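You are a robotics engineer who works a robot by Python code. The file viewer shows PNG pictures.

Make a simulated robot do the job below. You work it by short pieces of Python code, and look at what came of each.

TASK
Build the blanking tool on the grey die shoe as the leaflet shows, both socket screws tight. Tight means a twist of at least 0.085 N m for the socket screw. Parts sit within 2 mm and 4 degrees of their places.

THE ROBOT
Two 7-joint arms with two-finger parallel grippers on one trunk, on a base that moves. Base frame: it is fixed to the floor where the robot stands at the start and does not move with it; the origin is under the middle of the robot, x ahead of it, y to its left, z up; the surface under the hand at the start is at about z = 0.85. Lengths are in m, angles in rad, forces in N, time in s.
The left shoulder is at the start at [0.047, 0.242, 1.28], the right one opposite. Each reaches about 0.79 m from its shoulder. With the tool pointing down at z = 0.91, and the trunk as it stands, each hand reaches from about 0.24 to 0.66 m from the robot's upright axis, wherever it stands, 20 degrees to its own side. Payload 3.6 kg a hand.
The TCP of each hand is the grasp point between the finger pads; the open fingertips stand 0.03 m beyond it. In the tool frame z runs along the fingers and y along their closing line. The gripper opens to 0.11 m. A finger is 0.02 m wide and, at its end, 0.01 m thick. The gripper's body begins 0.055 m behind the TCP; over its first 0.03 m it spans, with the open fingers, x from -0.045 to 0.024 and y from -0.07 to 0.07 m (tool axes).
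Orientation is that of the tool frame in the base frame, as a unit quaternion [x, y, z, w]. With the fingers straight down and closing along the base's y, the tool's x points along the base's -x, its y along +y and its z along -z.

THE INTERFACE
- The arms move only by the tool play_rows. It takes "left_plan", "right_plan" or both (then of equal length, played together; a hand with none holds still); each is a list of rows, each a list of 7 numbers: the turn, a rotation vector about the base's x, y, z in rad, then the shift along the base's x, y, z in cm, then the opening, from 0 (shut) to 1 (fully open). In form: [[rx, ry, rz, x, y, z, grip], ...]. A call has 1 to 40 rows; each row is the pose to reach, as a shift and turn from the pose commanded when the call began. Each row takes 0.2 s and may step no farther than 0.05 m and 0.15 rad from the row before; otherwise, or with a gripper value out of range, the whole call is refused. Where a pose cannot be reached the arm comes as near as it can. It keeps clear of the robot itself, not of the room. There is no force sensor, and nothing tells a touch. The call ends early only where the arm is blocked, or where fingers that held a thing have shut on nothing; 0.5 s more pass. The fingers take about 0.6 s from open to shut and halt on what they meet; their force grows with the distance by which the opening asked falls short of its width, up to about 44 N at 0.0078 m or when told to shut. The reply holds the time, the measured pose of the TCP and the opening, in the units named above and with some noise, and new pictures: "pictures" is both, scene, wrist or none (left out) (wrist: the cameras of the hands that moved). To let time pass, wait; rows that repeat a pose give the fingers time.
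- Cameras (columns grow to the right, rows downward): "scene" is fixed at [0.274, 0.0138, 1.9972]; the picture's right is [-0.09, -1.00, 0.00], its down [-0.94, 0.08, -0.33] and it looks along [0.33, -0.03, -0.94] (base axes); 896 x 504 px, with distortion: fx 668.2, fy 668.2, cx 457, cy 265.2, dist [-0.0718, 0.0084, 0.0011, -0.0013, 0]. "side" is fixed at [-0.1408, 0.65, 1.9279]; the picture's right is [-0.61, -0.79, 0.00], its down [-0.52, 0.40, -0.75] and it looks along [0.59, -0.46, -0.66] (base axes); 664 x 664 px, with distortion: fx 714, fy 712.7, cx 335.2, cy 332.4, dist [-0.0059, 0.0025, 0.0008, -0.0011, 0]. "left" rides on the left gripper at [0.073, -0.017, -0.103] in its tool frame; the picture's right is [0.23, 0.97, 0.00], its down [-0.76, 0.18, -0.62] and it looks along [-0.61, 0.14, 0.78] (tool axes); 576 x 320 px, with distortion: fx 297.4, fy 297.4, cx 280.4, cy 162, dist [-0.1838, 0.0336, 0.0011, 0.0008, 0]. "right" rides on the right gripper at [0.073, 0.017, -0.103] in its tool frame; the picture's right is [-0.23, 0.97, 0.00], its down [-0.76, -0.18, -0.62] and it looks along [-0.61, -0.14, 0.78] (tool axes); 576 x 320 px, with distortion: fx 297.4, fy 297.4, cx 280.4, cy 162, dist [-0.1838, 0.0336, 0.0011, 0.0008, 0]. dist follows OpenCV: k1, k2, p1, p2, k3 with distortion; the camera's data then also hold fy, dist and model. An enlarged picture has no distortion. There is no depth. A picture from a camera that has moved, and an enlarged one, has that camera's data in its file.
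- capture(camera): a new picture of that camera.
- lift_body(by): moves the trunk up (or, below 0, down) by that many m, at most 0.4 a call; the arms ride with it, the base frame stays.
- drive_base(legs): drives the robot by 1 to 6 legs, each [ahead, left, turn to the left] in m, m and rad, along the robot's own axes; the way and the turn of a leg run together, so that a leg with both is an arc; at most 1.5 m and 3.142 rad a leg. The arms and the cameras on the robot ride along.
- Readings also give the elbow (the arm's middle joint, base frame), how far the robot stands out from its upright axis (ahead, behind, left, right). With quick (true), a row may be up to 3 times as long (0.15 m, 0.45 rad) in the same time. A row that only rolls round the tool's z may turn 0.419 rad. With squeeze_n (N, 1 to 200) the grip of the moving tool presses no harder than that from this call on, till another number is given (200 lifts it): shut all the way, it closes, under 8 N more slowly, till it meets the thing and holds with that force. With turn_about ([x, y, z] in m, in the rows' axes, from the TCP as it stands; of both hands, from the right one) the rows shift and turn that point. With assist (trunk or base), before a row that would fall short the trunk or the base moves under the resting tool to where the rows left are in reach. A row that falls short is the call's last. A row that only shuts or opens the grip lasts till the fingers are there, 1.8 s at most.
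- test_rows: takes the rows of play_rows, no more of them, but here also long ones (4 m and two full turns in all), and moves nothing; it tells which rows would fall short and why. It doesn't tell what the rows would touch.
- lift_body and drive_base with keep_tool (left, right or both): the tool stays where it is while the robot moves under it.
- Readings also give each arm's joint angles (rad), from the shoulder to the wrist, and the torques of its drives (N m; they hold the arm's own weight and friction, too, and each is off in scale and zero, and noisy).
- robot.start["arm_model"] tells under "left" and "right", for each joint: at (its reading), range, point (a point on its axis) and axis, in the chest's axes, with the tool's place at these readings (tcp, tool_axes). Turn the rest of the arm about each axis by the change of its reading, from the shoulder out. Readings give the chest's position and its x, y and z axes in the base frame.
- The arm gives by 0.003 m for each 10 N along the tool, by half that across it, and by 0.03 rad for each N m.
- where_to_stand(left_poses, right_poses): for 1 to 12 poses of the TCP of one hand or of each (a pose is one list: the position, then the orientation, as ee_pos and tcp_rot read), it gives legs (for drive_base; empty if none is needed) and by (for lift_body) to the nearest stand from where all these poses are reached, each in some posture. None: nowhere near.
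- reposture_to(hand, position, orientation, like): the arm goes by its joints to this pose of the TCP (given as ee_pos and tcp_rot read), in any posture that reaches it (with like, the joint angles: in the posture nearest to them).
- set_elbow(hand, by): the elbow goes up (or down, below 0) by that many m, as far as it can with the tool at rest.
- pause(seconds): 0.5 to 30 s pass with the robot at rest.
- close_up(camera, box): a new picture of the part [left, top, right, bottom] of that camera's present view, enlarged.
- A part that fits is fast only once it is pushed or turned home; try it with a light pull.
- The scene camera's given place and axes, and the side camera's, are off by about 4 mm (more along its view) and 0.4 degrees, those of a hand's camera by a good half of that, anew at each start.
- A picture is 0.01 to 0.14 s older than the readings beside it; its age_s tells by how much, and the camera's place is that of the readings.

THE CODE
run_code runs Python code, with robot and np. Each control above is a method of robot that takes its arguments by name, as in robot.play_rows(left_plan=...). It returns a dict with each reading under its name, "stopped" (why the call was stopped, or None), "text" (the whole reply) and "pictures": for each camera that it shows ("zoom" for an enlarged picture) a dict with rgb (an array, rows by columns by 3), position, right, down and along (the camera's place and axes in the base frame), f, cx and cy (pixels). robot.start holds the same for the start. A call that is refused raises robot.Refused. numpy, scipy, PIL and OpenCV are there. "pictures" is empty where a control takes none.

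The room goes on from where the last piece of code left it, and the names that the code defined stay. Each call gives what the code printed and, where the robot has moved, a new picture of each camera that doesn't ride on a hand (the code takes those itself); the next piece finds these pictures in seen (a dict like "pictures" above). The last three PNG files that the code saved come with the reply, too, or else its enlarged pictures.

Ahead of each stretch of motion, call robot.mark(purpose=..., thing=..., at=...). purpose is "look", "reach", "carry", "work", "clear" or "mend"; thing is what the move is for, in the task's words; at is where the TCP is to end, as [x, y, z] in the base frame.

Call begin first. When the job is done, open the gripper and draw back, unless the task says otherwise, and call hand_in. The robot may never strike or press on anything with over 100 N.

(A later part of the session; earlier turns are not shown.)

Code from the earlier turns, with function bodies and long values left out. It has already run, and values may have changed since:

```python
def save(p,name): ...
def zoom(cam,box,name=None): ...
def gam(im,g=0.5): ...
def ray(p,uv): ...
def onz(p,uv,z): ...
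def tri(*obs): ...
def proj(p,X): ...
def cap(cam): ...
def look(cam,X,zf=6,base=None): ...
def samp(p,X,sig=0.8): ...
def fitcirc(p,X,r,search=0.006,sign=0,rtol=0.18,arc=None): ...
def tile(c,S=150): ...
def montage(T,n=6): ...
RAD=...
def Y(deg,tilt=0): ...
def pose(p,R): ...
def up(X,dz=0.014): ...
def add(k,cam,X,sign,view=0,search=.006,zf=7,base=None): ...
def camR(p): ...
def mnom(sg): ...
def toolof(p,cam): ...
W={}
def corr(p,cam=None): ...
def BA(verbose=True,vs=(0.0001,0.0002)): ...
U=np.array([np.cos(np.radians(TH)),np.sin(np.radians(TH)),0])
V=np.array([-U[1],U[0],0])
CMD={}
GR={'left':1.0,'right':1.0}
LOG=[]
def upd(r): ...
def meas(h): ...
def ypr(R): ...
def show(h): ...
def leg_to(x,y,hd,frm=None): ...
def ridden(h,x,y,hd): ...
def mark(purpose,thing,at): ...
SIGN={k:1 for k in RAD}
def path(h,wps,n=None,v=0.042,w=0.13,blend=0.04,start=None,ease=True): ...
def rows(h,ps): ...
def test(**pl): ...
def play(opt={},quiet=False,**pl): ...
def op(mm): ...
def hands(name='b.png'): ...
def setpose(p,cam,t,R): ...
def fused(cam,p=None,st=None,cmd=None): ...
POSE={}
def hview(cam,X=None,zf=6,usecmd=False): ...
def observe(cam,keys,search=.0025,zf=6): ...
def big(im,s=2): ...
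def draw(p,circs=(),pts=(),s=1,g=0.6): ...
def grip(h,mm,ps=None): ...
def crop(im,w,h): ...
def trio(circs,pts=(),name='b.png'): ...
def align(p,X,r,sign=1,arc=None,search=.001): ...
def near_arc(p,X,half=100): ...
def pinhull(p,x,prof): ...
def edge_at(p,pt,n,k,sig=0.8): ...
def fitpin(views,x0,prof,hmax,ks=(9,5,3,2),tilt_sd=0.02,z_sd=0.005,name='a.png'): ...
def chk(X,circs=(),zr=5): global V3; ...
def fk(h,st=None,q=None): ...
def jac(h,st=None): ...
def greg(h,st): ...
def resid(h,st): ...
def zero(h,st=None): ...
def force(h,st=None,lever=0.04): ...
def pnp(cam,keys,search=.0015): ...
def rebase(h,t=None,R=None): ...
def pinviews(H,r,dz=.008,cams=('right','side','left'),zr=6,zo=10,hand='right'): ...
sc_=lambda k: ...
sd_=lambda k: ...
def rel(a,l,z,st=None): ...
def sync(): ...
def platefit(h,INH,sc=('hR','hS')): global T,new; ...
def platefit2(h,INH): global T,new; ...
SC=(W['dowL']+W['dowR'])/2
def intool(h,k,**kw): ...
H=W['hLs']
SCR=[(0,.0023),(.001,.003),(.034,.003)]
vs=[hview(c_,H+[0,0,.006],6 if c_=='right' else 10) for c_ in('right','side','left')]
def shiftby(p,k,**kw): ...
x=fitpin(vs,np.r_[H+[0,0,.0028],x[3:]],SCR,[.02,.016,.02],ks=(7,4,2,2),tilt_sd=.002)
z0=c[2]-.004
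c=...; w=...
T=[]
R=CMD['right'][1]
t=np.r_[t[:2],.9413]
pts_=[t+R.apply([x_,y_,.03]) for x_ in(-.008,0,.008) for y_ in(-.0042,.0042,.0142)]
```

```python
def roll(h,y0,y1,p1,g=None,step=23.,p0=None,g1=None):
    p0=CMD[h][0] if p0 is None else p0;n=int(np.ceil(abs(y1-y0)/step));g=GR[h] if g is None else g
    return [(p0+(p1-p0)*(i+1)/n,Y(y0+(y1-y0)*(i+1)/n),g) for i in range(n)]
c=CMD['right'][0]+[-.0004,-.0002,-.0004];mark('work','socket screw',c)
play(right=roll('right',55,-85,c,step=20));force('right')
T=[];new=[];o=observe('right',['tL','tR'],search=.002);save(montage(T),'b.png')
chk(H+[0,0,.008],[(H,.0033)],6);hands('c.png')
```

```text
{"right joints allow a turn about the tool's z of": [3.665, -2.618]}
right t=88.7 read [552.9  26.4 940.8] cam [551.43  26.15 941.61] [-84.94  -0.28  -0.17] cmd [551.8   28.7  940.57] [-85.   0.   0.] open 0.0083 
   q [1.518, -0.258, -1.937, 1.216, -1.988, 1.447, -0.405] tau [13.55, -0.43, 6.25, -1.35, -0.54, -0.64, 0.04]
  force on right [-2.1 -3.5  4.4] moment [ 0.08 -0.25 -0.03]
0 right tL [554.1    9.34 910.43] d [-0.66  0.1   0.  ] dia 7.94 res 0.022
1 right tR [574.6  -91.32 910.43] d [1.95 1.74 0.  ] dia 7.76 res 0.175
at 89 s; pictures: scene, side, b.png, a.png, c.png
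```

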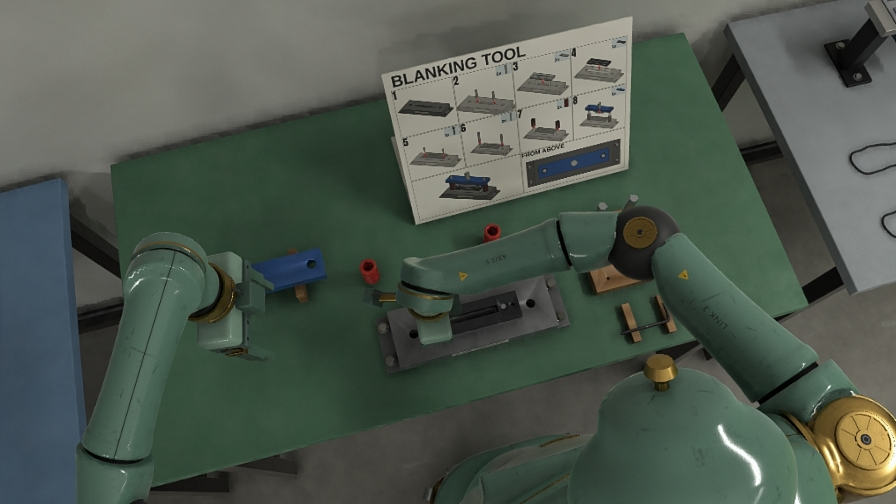

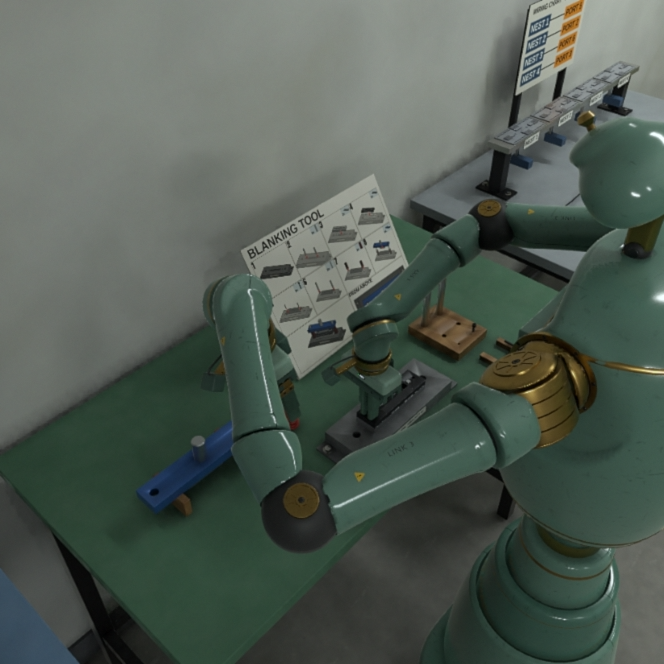

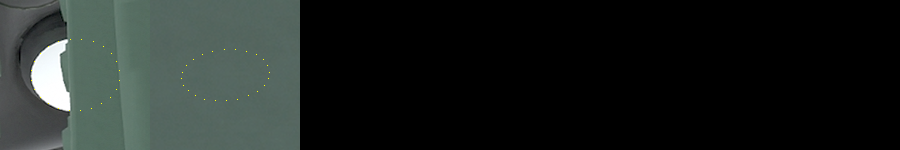

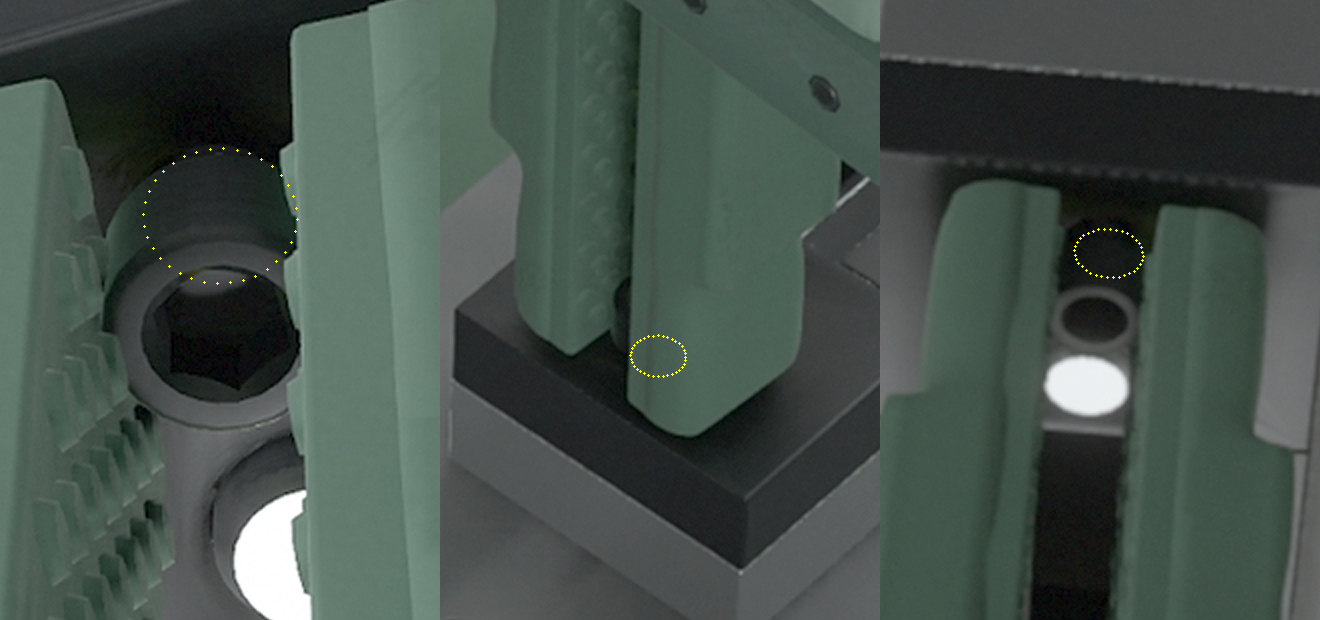

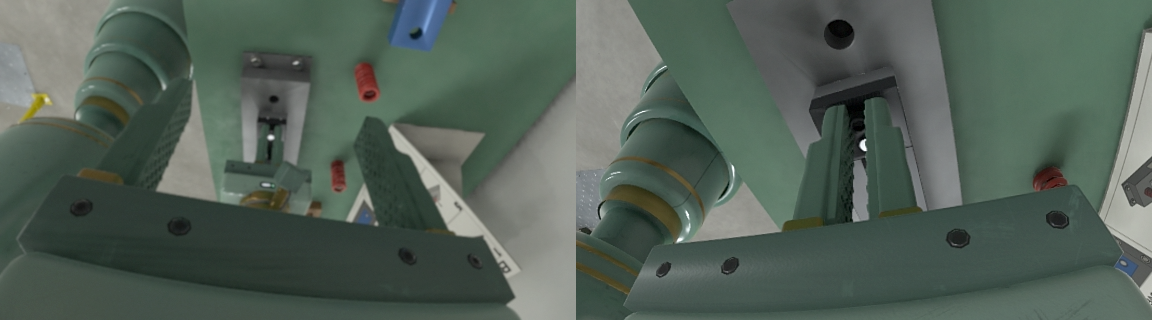

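```python
def headz(cam,k,z,ref=None,show=True,r=.0033,sign=1):
    """height of a screw head whose axis is known, from its socket's rim"""
    X=np.r_[W['scr'+k][:2],z];p=hview(cam,X,6 if cam=='right' else 9)
    if ref: p=shiftby(p,ref)
    c_=fitcirc(p,X,r,sign=sign,search=.003);T.append(tile(c_));o,d=ray(p,c_['uv']);s=((X-o)[:2]@d[:2])/(d[:2]@d[:2]);Q=o+s*d
    print('  head',k,'by',cam,'z',round(Q[2]*1000,2),'gap',round((Q[2]-W['h'+k+'s'][2])*1000-6,2),'side',((Q-X)[:2]*1000).round(2),'dia',round(c_['r']*2000,2));return Q,c_
T=[];a=headz('left','L',.917,'pilL');b=headz('right','L',.917,'pilL');print(tri((a[1]['p'],a[1]['uv']),(b[1]['p'],b[1]['uv'])))
observe('left',['tL']);observe('side',['pilL'])
save(montage(T),'a.png')
```

```text
shift left pilL [ 1.62 -0.66  0.  ] 0.057
  head L by left z 917.86 gap 4.4 side [0.23 0.03] dia 6.25
shift right pilL [ 0.28 -0.1   0.  ] 0.026
  head L by right z 918.36 gap 4.89 side [-0.08  0.01] dia 6.56
(array([0.5524, 0.0264, 0.9179]), [np.float64(0.22), np.float64(0.22)])
2 left tL [553.06  10.34 910.43] d [-1.69  1.1   0.  ] dia 8.31 res 0.057
3 side pilL [546.19  60.98 880.44] d [-0.1  0.   0. ] dia 15.94 res 0.058
at 89 s; pictures: a.png
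```

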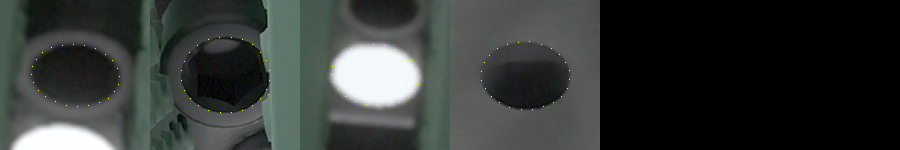

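```python
c=np.array([.5514,.0280,.9434])
ps=grip('right',17)+roll('right',-85,58,c,g=op(17))
play(right=ps);zero('right')
T=[];new=[];b=headz('right','L',.918,'pilL');t=pnp('right',['tL','pilL'],search=.002);observe('right',['tL','pilL'])
save(montage(T),'a.png')
```

```text
{"right joints allow a turn about the tool's z of": [6.283, -0.175]}
right t=91.4 read [552.2  27.5 942.2] cam [552.81  26.12 942.19] [58.08 -0.08  0.06] cmd [551.4  28.  943.4] [58.  0.  0.] open 0.0174 
   q [1.635, -0.304, -2.086, 1.227, -1.749, 1.278, -2.85] tau [14.3, 0.64, 5.72, -1.92, -0.06, 0.18, -0.01]
shift right pilL [ 0.21 -0.61  0.  ] 0.068
  head L by right z 916.26 gap 2.79 side [ 0.2 -0.2] dia 6.83
  hand by picture [552.48  26.17 941.99]
0 right tL [554.9   10.13 910.43] d [0.15 0.89 0.  ] dia 8.01 res 0.022
1 right pilL [546.08  61.58 880.44] d [-0.2  0.6  0. ] dia 16.07 res 0.052
at 91 s; pictures: scene, side, a.png
```

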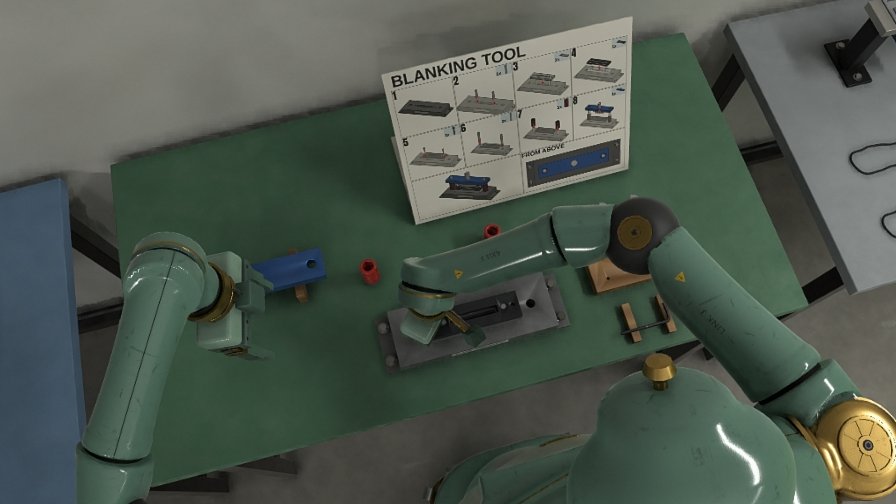

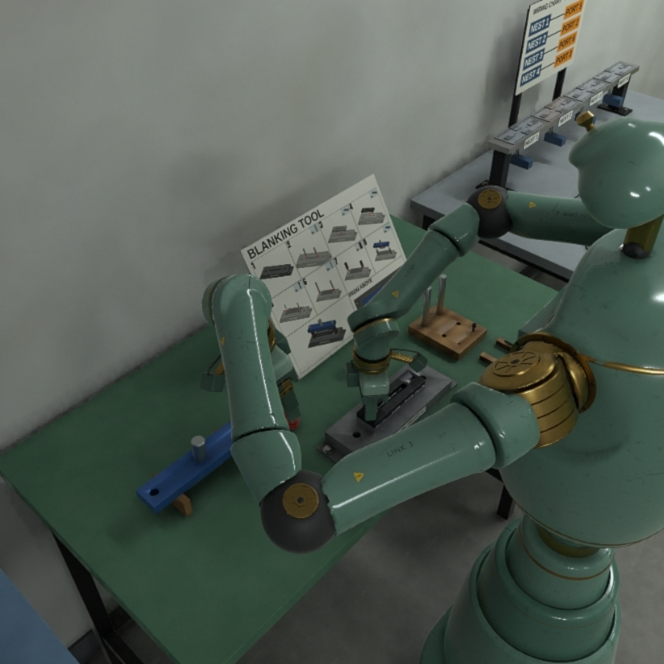

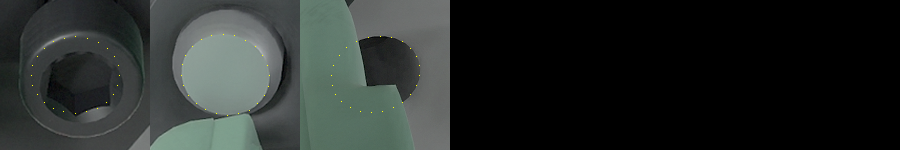

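```python
CS=CMD['right'][0].copy()
ps=grip('right',0)+roll('right',58,-270,CS+[0,0,-.001],g=0)
play(right=ps);force('right')
T=[];a=headz('left','L',.917,'pilL');save(montage(T),'b.png')
chk(H+[0,0,.008],[],6)
```

```text
{"right joints allow a turn about the tool's z of": [0.524, -5.76]}
right t=95.3 read [551.7  27.4 941.4] cam [551.14  27.51 941.48] [89.87 -0.42 -0.12] cmd [551.4  28.  942.4] [90.  0.  0.] open 0.0087 
   q [1.25, -0.197, -1.592, 1.236, -2.524, 1.799, 2.634] tau [13.58, 0.36, 5.37, 1.2, -0.34, 0.81, 0.08]
  force on right [-0.5  5.8 -0.2] moment [-0.36  0.2   0.08]
shift left pilL [ 0.17 -0.83  0.  ] 0.068
  head L by left z 917.15 gap 3.68 side [0.16 0.02] dia 6.18
at 95 s; pictures: scene, side, b.png, a.png
```

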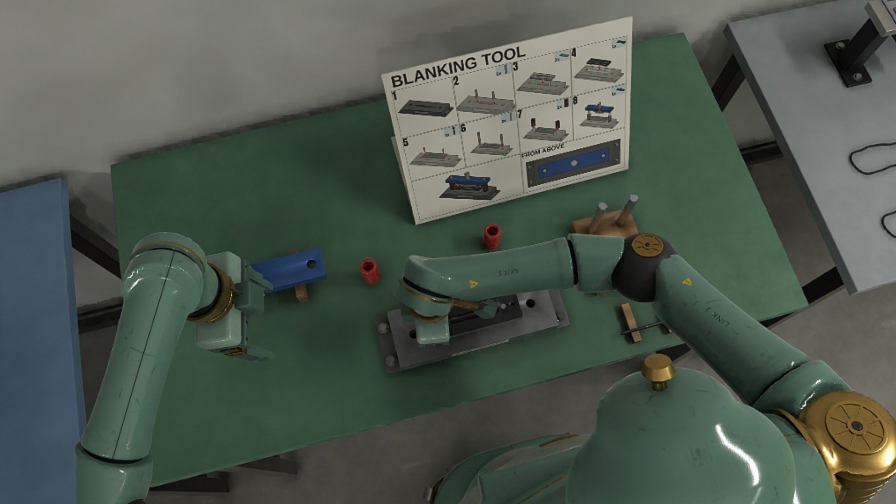

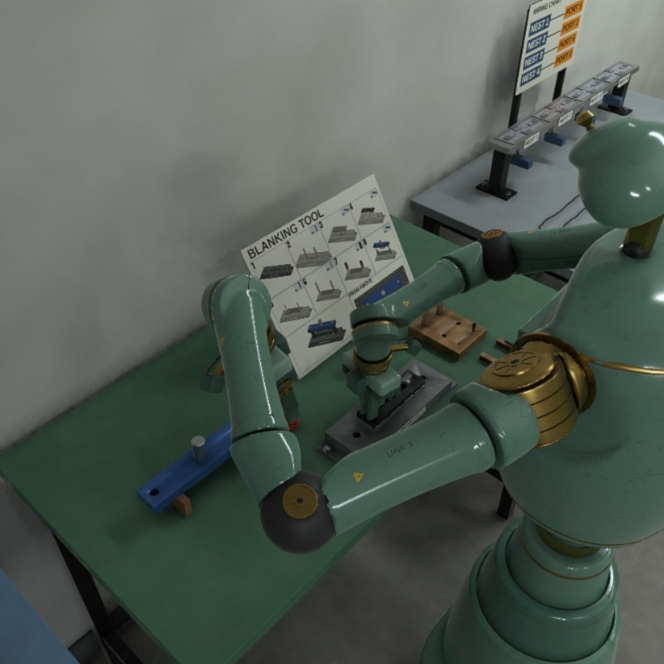

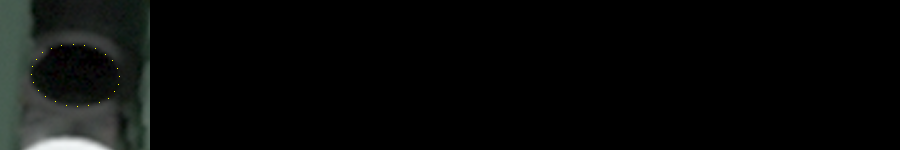

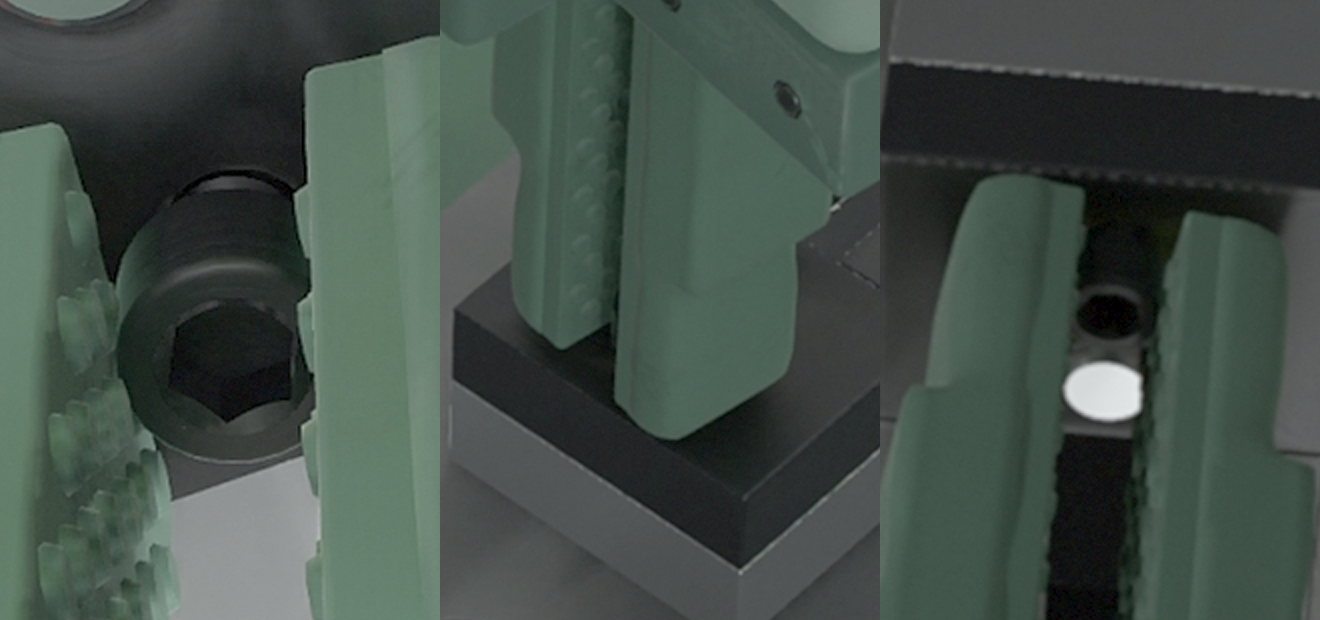

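```python
def stroke(k,CS,ya,yb,yfrom,zh,keys,zt=.9420):
    play(right=grip('right',17)+roll('right',yfrom,ya,CS,g=op(17)),quiet=True);zero('right');show('right')
    t=pnp('right',keys,search=.002);t=(t+fused('right')[0])/2;e=np.r_[W['scr'+k][:2],zt]-t;print('  off',(e*1000).round(2))
    if np.abs(e).max()>.0012 or e[2]>.0005: raise RuntimeError('not centred')
    play(right=grip('right',0)+roll('right',ya,yb,CS+[0,0,-.001*(ya-yb)/340],g=0),quiet=True);show('right');force('right')
    return headz('left',k,zh,'pilL')
T=[]
stroke('L',CS,58,-270,-270,.9162,['tL','pilL'])
stroke('L',CS,58,-270,-270,.9153,['tL','pilL'])
save(montage(T),'b.png');chk(H+[0,0,.008],[],6)
```

```text
{"right joints allow a turn about the tool's z of": [6.283, -0.175]}
right t=99.2 read [552.4  26.8 942.1] cam [551.5   26.97 944.15] [58.35  0.11  0.04] cmd [551.4  28.  943.4] [58.  0.  0.] open 0.0165 
   q [1.623, -0.304, -2.077, 1.22, -1.768, 1.293, -2.859] tau [14.67, 1.25, 5.61, -1.23, -0.14, 0.16, 0.1]
  hand by picture [552.71  26.6  942.72]
  off [-0.03 -0.2  -0.92]
{"right joints allow a turn about the tool's z of": [0.524, -5.76]}
right t=103.0 read [551.9  26.8 941.6] cam [551.7   26.68 940.93] [90.12  0.2   0.06] cmd [551.4   28.   942.44] [90.  0.  0.] open 0.0083 
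   q [1.258, -0.206, -1.602, 1.218, -2.506, 1.801, 2.625] tau [14.89, -2.75, 5.96, 1.06, -0.42, -0.18, -0.02]
  force on right [-1.7 -2.4  0.8] moment [ 0.31 -0.12 -0.11]
shift left pilL [0.74 0.62 0.  ] 0.059
  head L by left z 916.26 gap 2.79 side [0.14 0.02] dia 6.11
{"right joints allow a turn about the tool's z of": [6.283, -0.175]}
right t=107.1 read [551.4  27.6 941.9] cam [552.18  26.65 942.18] [58.37  0.14 -0.17] cmd [551.4  28.  943.4] [58.  0.  0.] open 0.0174 
   q [1.642, -0.312, -2.094, 1.225, -1.738, 1.276, -2.854] tau [14.18, 0.62, 5.8, -1.99, -0.19, 0.2, 0.09]
  hand by picture [552.05  27.22 942.2 ]
  off [ 0.39 -0.63 -0.12]
{"right joints allow a turn about the tool's z of": [0.524, -5.76]}
right t=111.0 read [551.6  27.3 941.8] cam [551.18  28.67 943.08] [89.81 -0.13 -0.05] cmd [551.4   28.   942.44] [90.  0.  0.] open 0.0076 
   q [1.276, -0.202, -1.625, 1.227, -2.471, 1.773, 2.653] tau [14.28, -1.1, 5.54, 1.08, -0.31, 0.23, -0.02]
  force on right [-0.8  2.2  0.7] moment [-0.27 -0.03 -0.12]
shift left pilL [0.6  0.29 0.  ] 0.066
  head L by left z 915.52 gap 2.05 side [0.22 0.03] dia 6.11
at 111 s; pictures: scene, side, b.png, a.png
```

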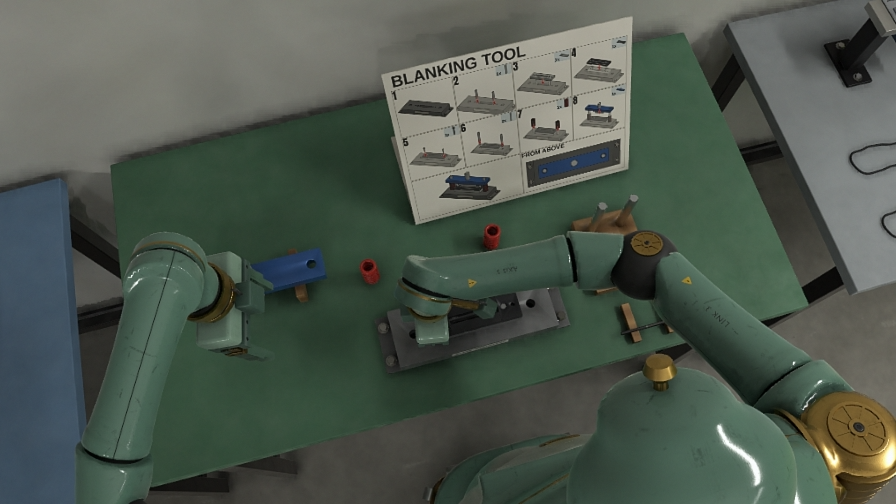

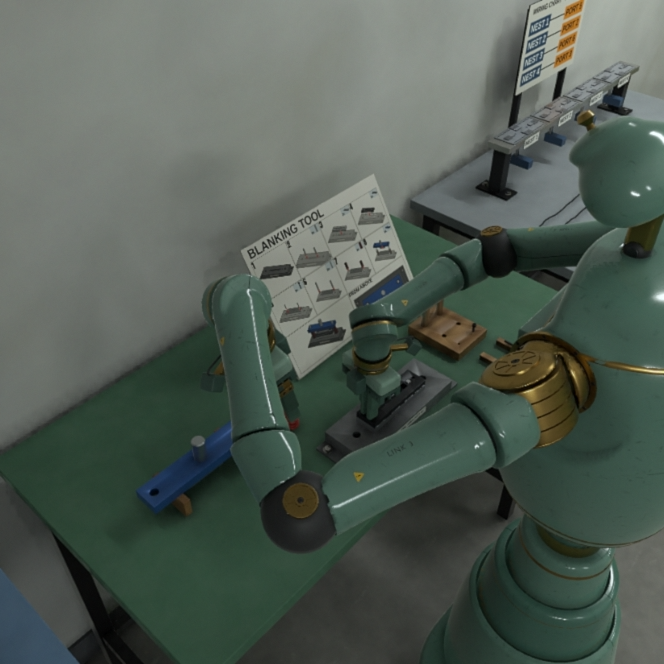

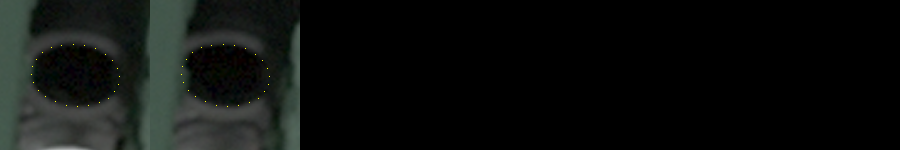

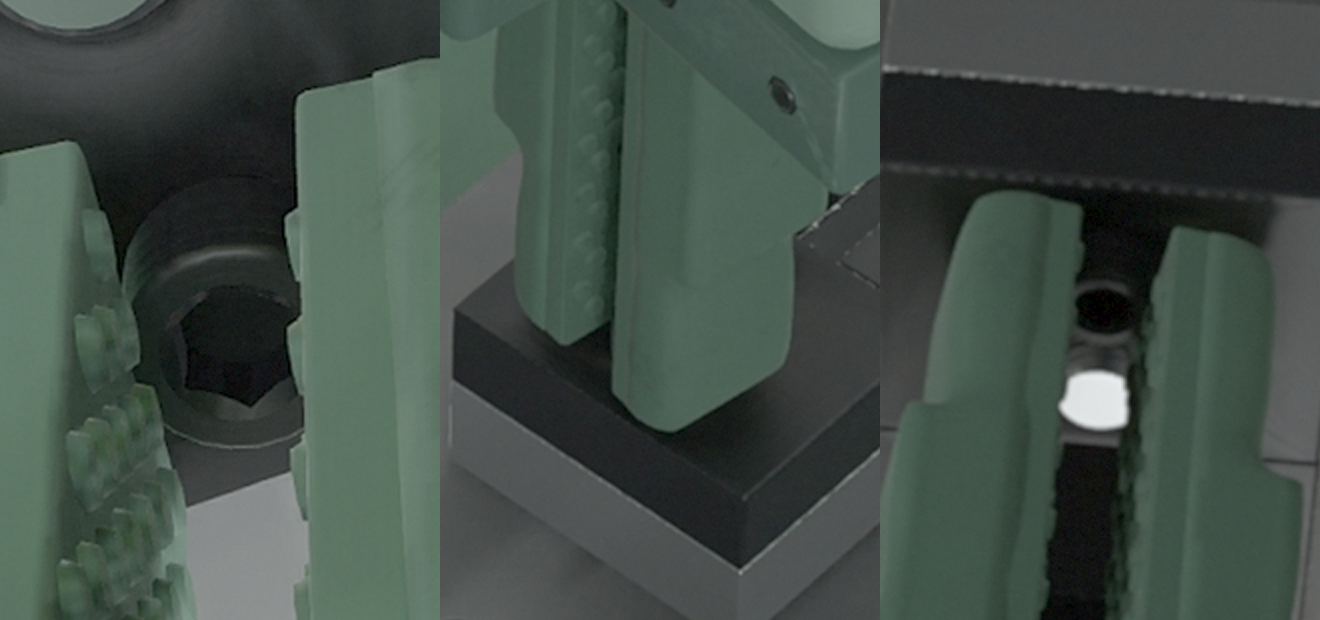

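```python
def stroke(k,CS,ya,yb,yfrom,zh,keys,zt=.9418,sq=200):
    play(right=grip('right',17)+roll('right',yfrom,ya,CS,g=op(17)),quiet=True);zero('right');show('right')
    t=pnp('right',keys,search=.002);t=(t+fused('right')[0])/2;e=np.r_[W['scr'+k][:2],zt]-t;print('  off',(e*1000).round(2))
    if np.abs(e).max()>.0015 or e[2]>.0008: raise RuntimeError('not centred')
    play(right=grip('right',0)+roll('right',ya,yb,CS+[0,0,-.001*(ya-yb)/340],g=0),quiet=True,opt=dict(squeeze_n=sq));show('right');force('right')
    return headz('left',k,zh,'pilL')
T=[];CS=CS+[.0002,-.0003,-.0005]
stroke('L',CS,58,-270,-270,.9146,['tL','pilL'],sq=22)
save(montage(T),'b.png');chk(H+[0,0,.008],[],6)
```

```text
{"right joints allow a turn about the tool's z of": [6.283, -0.175]}
right t=114.9 read [552.2  26.4 942.4] cam [550.56  26.55 942.83] [58.32 -0.13  0.1 ] cmd [551.6  27.7 942.9] [58.  0.  0.] open 0.0174 
   q [1.639, -0.307, -2.094, 1.232, -1.742, 1.267, -2.843] tau [14.7, 0.55, 5.85, -1.85, -0.2, 0.17, 0.08]
  hand by picture [551.12  25.75 942.79]
  off [ 1.06  0.43 -0.9 ]
{"right joints allow a turn about the tool's z of": [0.524, -5.76]}
right t=119.1 read [552.   25.7 940.6] cam [551.44  26.91 941.18] [89.67  0.05  0.19] cmd [551.6   27.7  941.94] [90.  0.  0.] open 0.0089 
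   q [1.278, -0.204, -1.623, 1.223, -2.47, 1.777, 2.653] tau [16.67, -1.61, 6.76, 0.71, -0.87, -0.21, 0.12]
  force on right [-2.9 -0.1 -2. ] moment [-0.11  0.03  0.03]
shift left pilL [0.6  0.55 0.  ] 0.056
  head L by left z 914.58 gap 1.11 side [0.16 0.02] dia 6.14
at 119 s; pictures: scene, side, b.png, a.png
```

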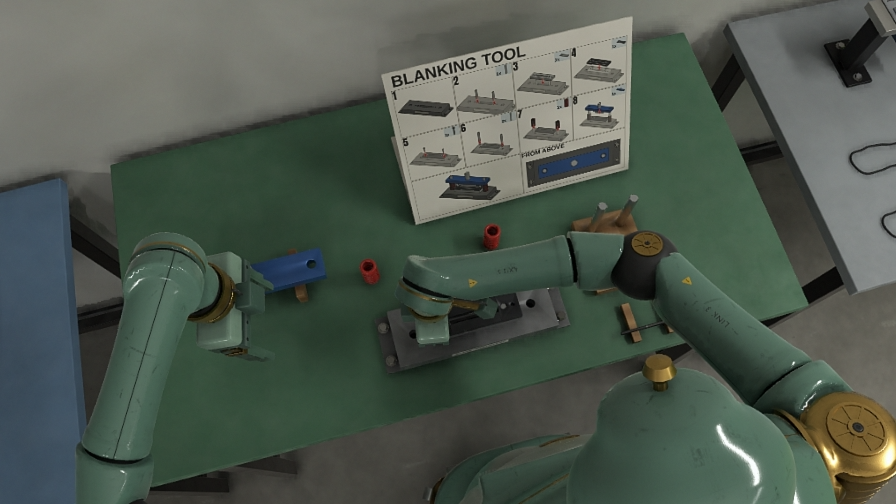

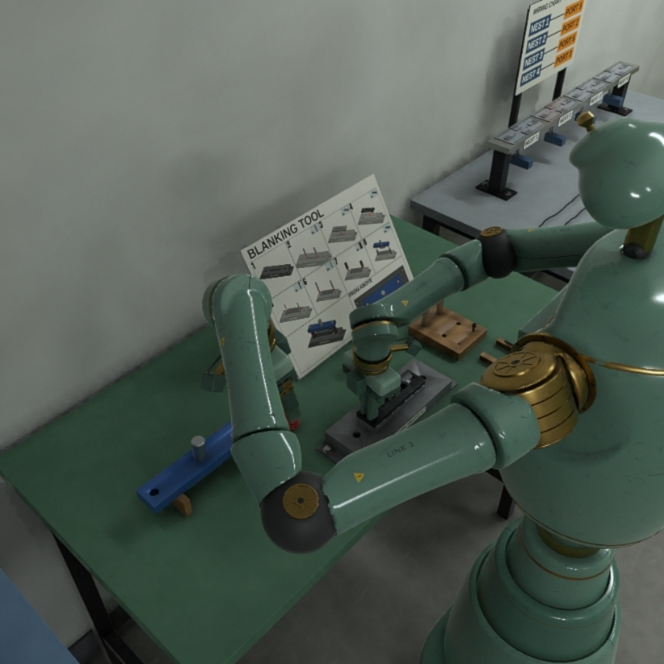

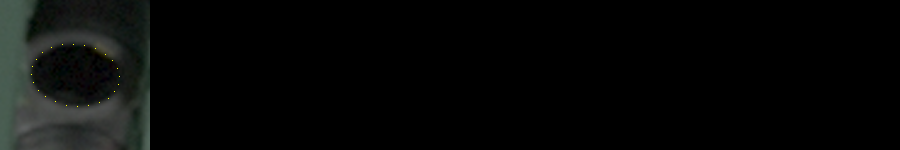

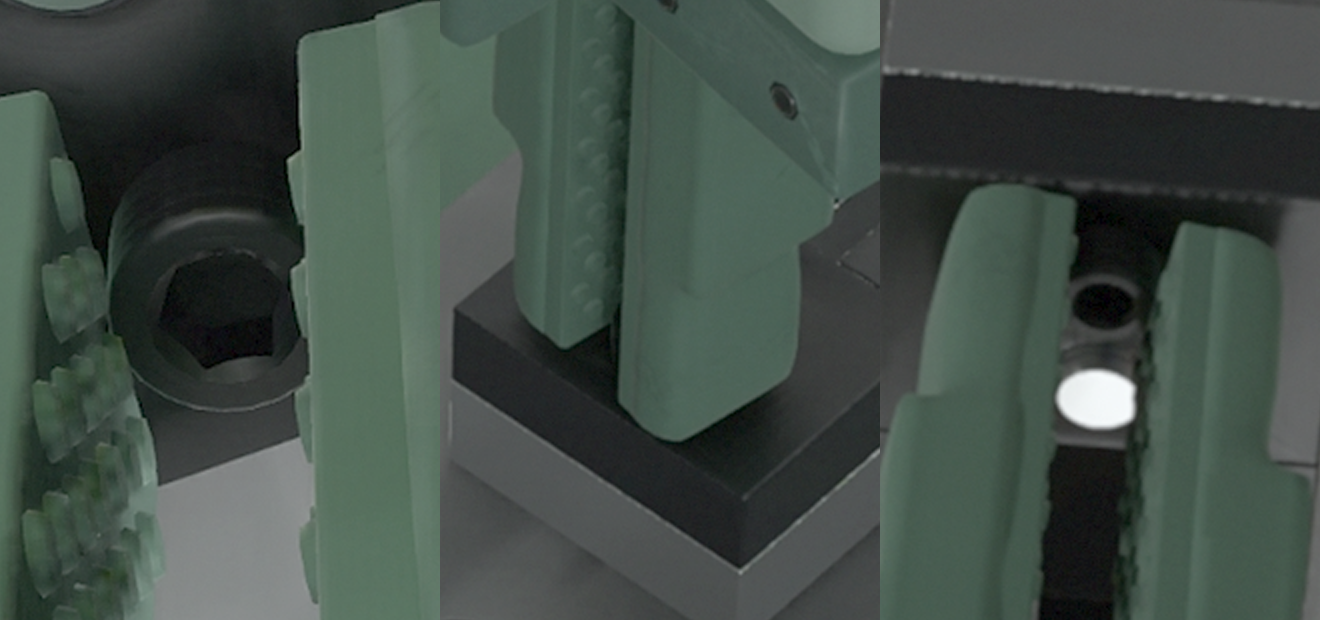

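```python
T=[];CS=CS+[.0002,.0002,-.0004]
stroke('L',CS,58,-280,-270,.9137,['tL','pilL'],sq=22,zt=.9416)
save(montage(T),'b.png');chk(H+[0,0,.008],[],6)
print([s['left_joint torques'][6] for s in LOG[-25:]])
print([s['right_joint torques'][6] for s in LOG[-25:]])
```

```text
{"right joints allow a turn about the tool's z of": [6.283, -0.175]}
right t=123.0 read [552.6  26.  941.9] cam [551.97  25.27 941.74] [58.5  -0.1  -0.03] cmd [551.8  27.9 942.5] [58.  0.  0.] open 0.017 
   q [1.639, -0.304, -2.096, 1.23, -1.74, 1.264, -2.848] tau [14.48, 0.48, 5.44, -1.73, -0.11, 0.17, 0.03]
  hand by picture [553.24  25.37 940.5 ]
  off [-0.46  1.04  0.44]
{"right joints allow a turn about the tool's z of": [0.349, -5.934]}
right t=127.0 read [552.   27.  941.1] cam [551.52  26.61 941.66] [80.28  0.09  0.07] cmd [551.8   27.9  941.51] [80.  0.  0.] open 0.0085 
   q [1.264, -0.204, -1.606, 1.222, -2.498, 1.794, 2.803] tau [14.44, -1.55, 5.36, 0.47, -0.64, 0.04, 0.14]
  force on right [-2.2  0.1  1.8] moment [0.02 0.03 0.11]
shift left pilL [1.21 0.05 0.  ] 0.061
  head L by left z 914.03 gap 0.56 side [1.54 0.23] dia 6.97
[0.07, -0.03, 0.06, 0.04, 0.0, 0.02, 0.01, 0.01, -0.02, 0.02, 0.08, 0.15, 0.01, -0.01, 0.06, 0.04, 0.01, 0.03, 0.05, -0.03, 0.05, 0.07, 0.01, 0.03, 0.09]
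[0.05, 0.08, 0.07, 0.15, 0.06, 0.08, 0.0, 0.08, 0.06, 0.03, 0.07, 0.08, 0.08, -0.01, 0.04, -0.01, 0.08, 0.1, -0.02, 0.09, -0.02, 0.08, 0.12, 0.03, 0.14]
at 127 s; pictures: scene, side, b.png, a.png
```

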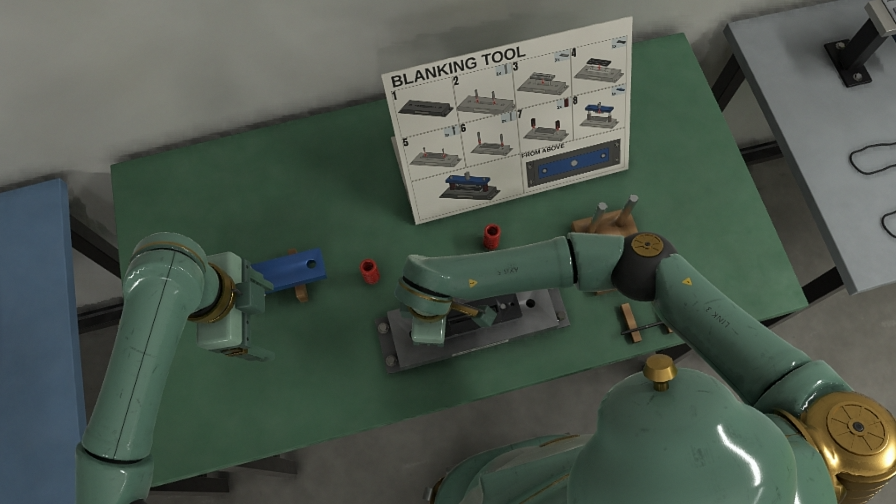

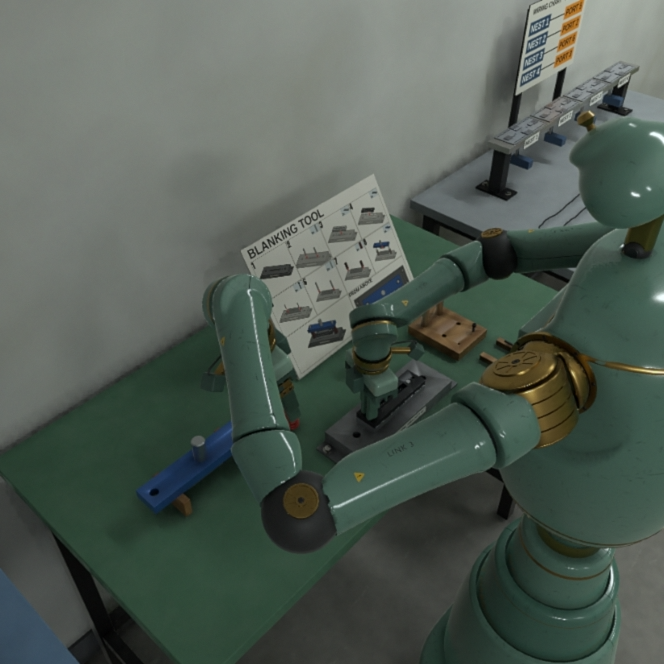

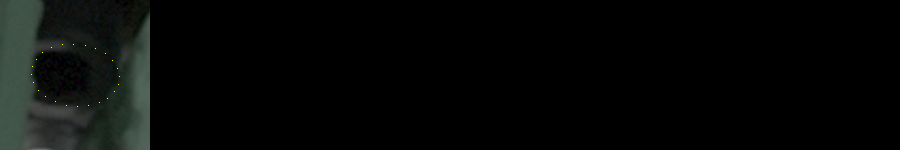

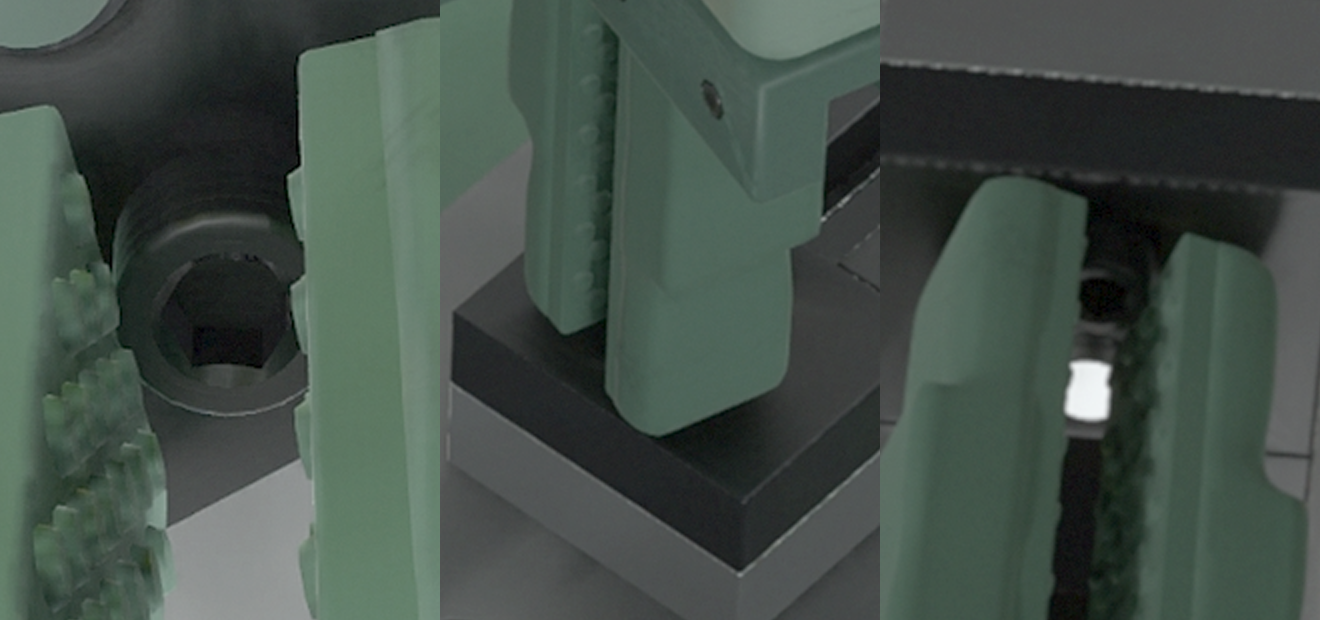

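```python
def offpos(C,yaw,d): return C+Y(yaw).apply([d,0,0])
def topview(p,X,half=.007,n=300,yaw=0):
    g=np.linspace(-half,half,n);a,b=np.meshgrid(g,-g);c_,s_=np.cos(np.radians(yaw)),np.sin(np.radians(yaw));G=X+np.stack([a*c_-b*s_,a*s_+b*c_,0*a],-1);I=samp(p,G,0.6)
    m=np.hypot(a,b)<.0045;lo,hi=np.percentile(I[m],[1,97]);return np.clip((I-lo)/(hi-lo)*230,0,255).astype(np.uint8)
def headpic(k,z,cam='right'):
    X=np.r_[W['scr'+k][:2],z];p=hview(cam,X,6 if cam=='right' else 9);return p,topview(p,X)
CT=CS+[0,0,-.0037];DX=-.002
ps=grip('right',17)+roll('right',-280,-228,offpos(CS+[0,0,-.001],-228,DX),g=op(17));ps+=[(offpos(CT,-228,DX),Y(-228),op(17))]
play(right=ps,opt=dict(squeeze_n=200));zero('right')
T=[];new=[];observe('right',['tL'],search=.002);t=POSE['right'][0];v=Y(-228).inv().apply(W['tL']-t);print('dowel in tool',v*1000,'screw',Y(-228).inv().apply(W['scrL']-t)*1000)
headz('left','L',.9137,'pilL');save(montage(T),'b.png')
HP=[headpic('L',.9137)];save(np.hstack([h_[1] for h_ in HP]),'c.png');chk(H+[0,0,.008],[],6)
```

```text
{"right joints allow a turn about the tool's z of": [1.222, -5.061]}
right t=128.6 read [550.8  28.8 938.8] cam [550.78  28.5  938.92] [132.33   0.04   0.07] cmd [550.46  29.39 938.8 ] [132.   0.   0.] open 0.0171 
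   q [1.351, -0.222, -1.73, 1.208, -2.311, 1.662, 1.977] tau [12.85, -1.73, 5.36, 0.36, -0.28, 0.03, 0.1]
0 right tL [553.41  10.76 910.43] d [-1.34  1.52  0.  ] dia 7.96 res 0.024
dowel in tool [17.0751 10.0393 28.4324] screw [ 2.5777  0.281  58.4316]
shift left pilL [ 1.19 -0.1   0.  ] 0.059
  head L by left z 914.48 gap 1.02 side [-0.01 -0.  ] dia 6.06
at 129 s; pictures: scene, side, b.png, c.png, a.png
```

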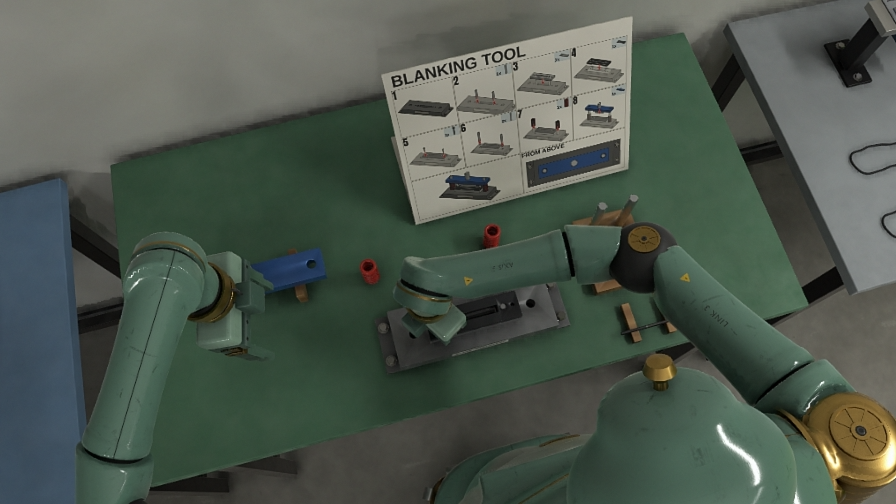

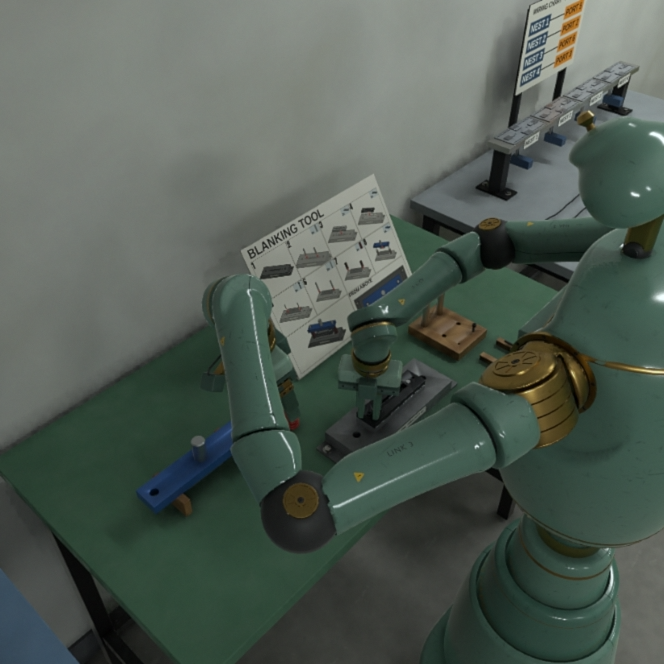

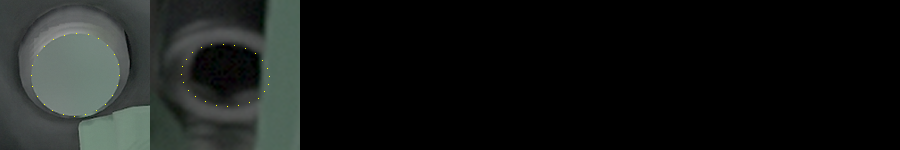

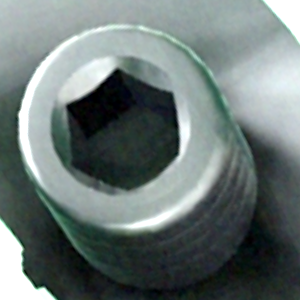

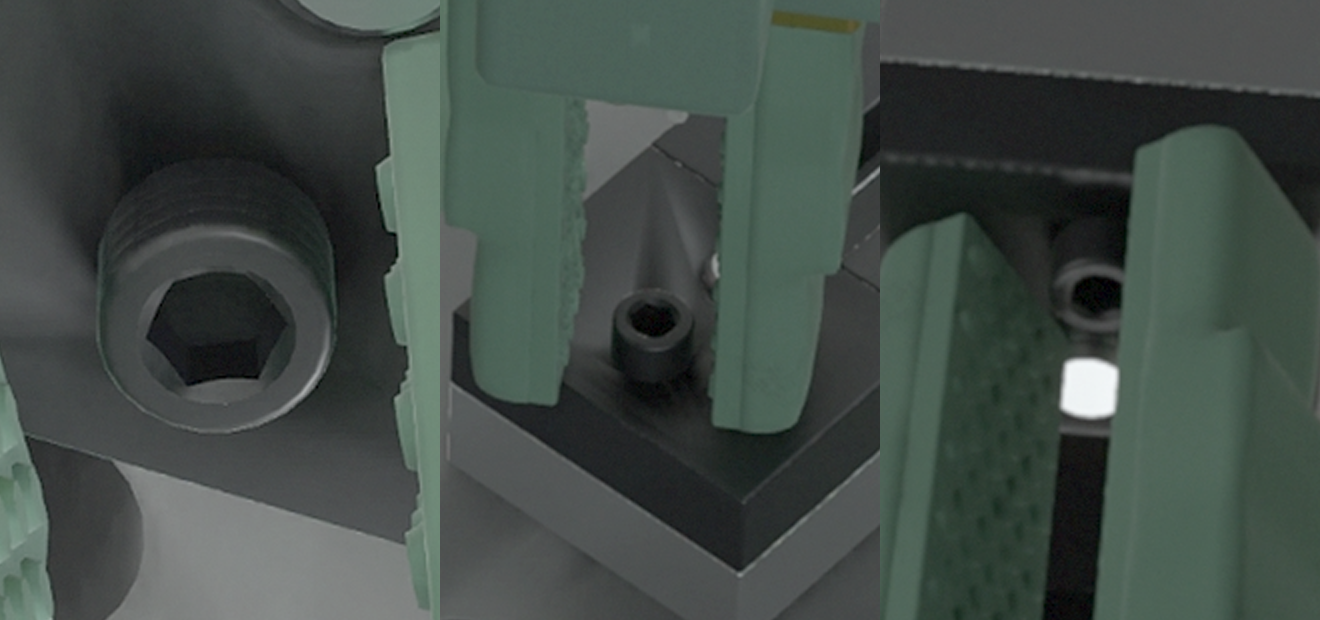

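```python
T=[];headz('side','L',.9137);save(montage(T),'b.png')
C0=CMD['right'][0]-Y(-228).apply([-.0008,0,0]);DX=-.0008
def headpic(k,z,cam='right',yaw=0):
    X=np.r_[W['scr'+k][:2],z];p=hview(cam,X,6 if cam=='right' else 9);return p,topview(p,X,n=260,yaw=yaw)
HP=[headpic('L',.9137)]
ps=grip('right',0)
for y_ in(-249,-270,-290):
    play(right=ps+[(offpos(C0,y_,DX),Y(y_),0)],quiet=True);ps=[];show('right');HP.append(headpic('L',.9137))
    if y_==-270: headz('left','L',.9137,'pilL')
save(np.hstack([h_[1] for h_ in HP]),'c.png');save(montage(T),'b.png')
```

```text
head L by side z 914.44 gap 0.97 side [0.02 0.02] dia 6.28
{"right joints allow a turn about the tool's z of": [0.873, -5.411]}
right t=129.7 read [550.7  29.1 938.9] cam [551.4   29.3  939.36] [111.41   0.22   0.21] cmd [550.71  29.54 938.8 ] [111.   0.   0.] open 0.0083 
   q [1.319, -0.22, -1.689, 1.204, -2.374, 1.709, 2.313] tau [12.96, -2.2, 5.78, 0.43, -0.56, -0.42, 0.13]
{"right joints allow a turn about the tool's z of": [0.524, -5.76]}
right t=130.4 read [551.8  29.6 938.6] cam [550.65  29.51 938.84] [90.67 -0.12  0.02] cmd [551.    29.59 938.8 ] [90.  0.  0.] open 0.0082 
   q [1.285, -0.213, -1.642, 1.211, -2.447, 1.749, 2.649] tau [13.06, -2.27, 6.04, 0.99, -0.11, 0.07, 0.21]
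shift left pilL [0.99 0.13 0.  ] 0.073
  head L by left z 914.55 gap 1.08 side [0.11 0.02] dia 6.19
{"right joints allow a turn about the tool's z of": [0.175, -6.109]}
right t=130.9 read [552.7  29.1 938.7] cam [552.27  30.23 939.59] [70.68 -0.1  -0.22] cmd [551.27  29.54 938.8 ] [70.  0.  0.] open 0.0084 
   q [1.251, -0.213, -1.599, 1.208, -2.519, 1.796, 2.962] tau [12.43, -2.91, 5.28, 1.4, -0.03, 0.12, 0.25]
at 131 s; pictures: scene, side, c.png, b.png
```

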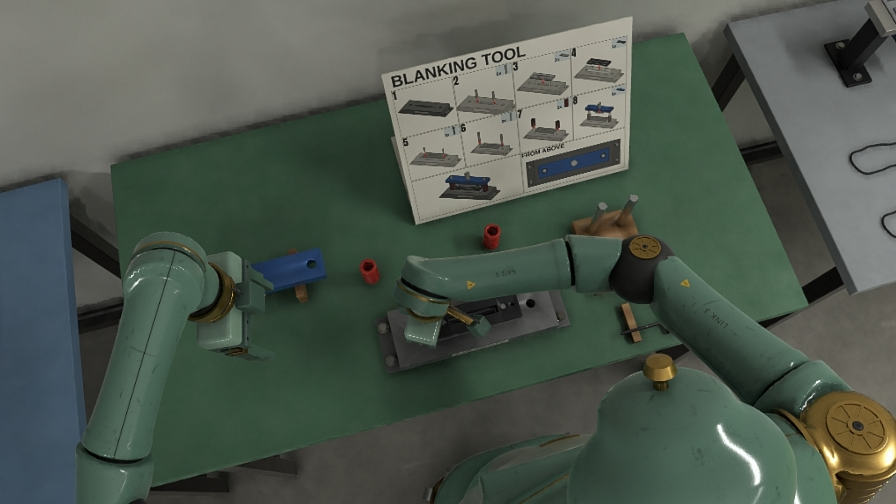

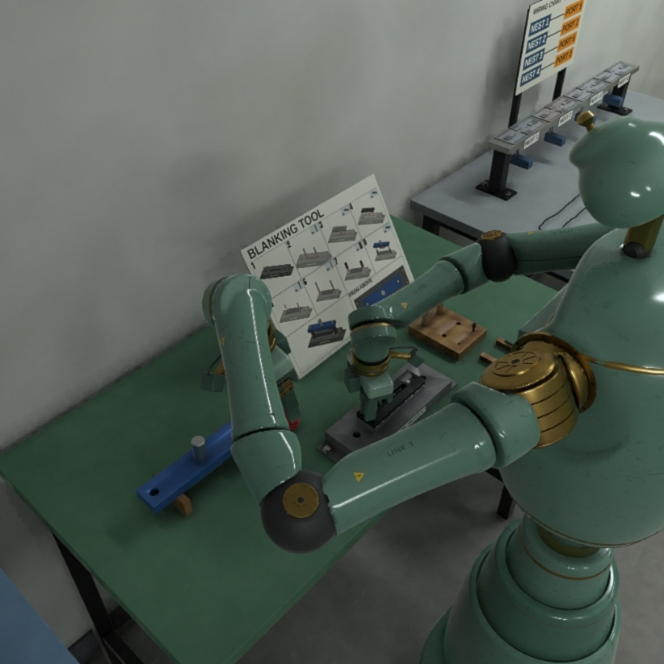

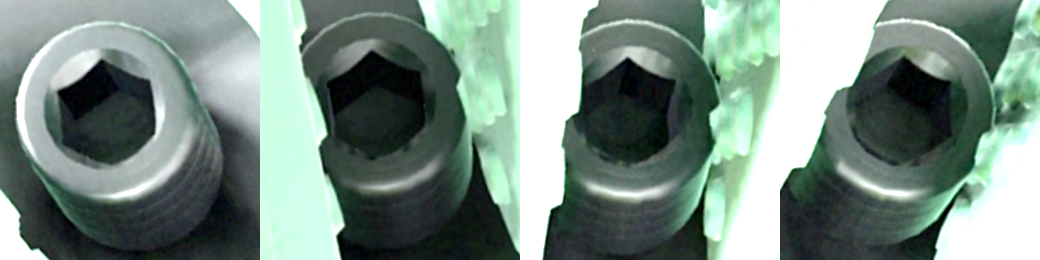

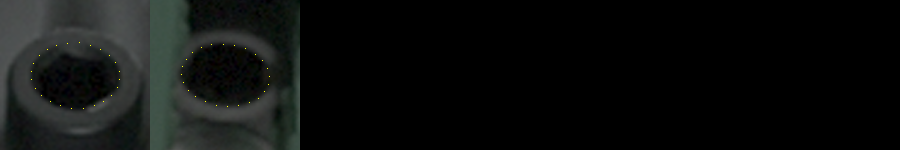

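```python
X=np.r_[W['scrL'][:2],.9145]
save(montage([topview(h_[0],X,n=560) for h_ in HP],2),'a.png')
p=zoom('scene',[452,178,488,198]);save(big(gam(p['rgb'],.6),1.5),'b.png')
cs=[SC+[-.00037,-.00065,0]+a*.023*U+.080*V+[0,0,z] for a in(-1,1) for z in(0,.014,.027)]
Xc=SC+.075*V+[0,0,.02]
save(np.hstack([crop(draw(hview('side',Xc,12),pts=cs,s=2),760,760),crop(big(draw(shiftby(hview('left',Xc,6),'pilL'),pts=cs,s=2),1.2),700,760)]),'c.png')
```

```text
shift left pilL [ 1.04 -0.49  0.  ] 0.075
at 131 s; pictures: a.png, b.png, c.png
```

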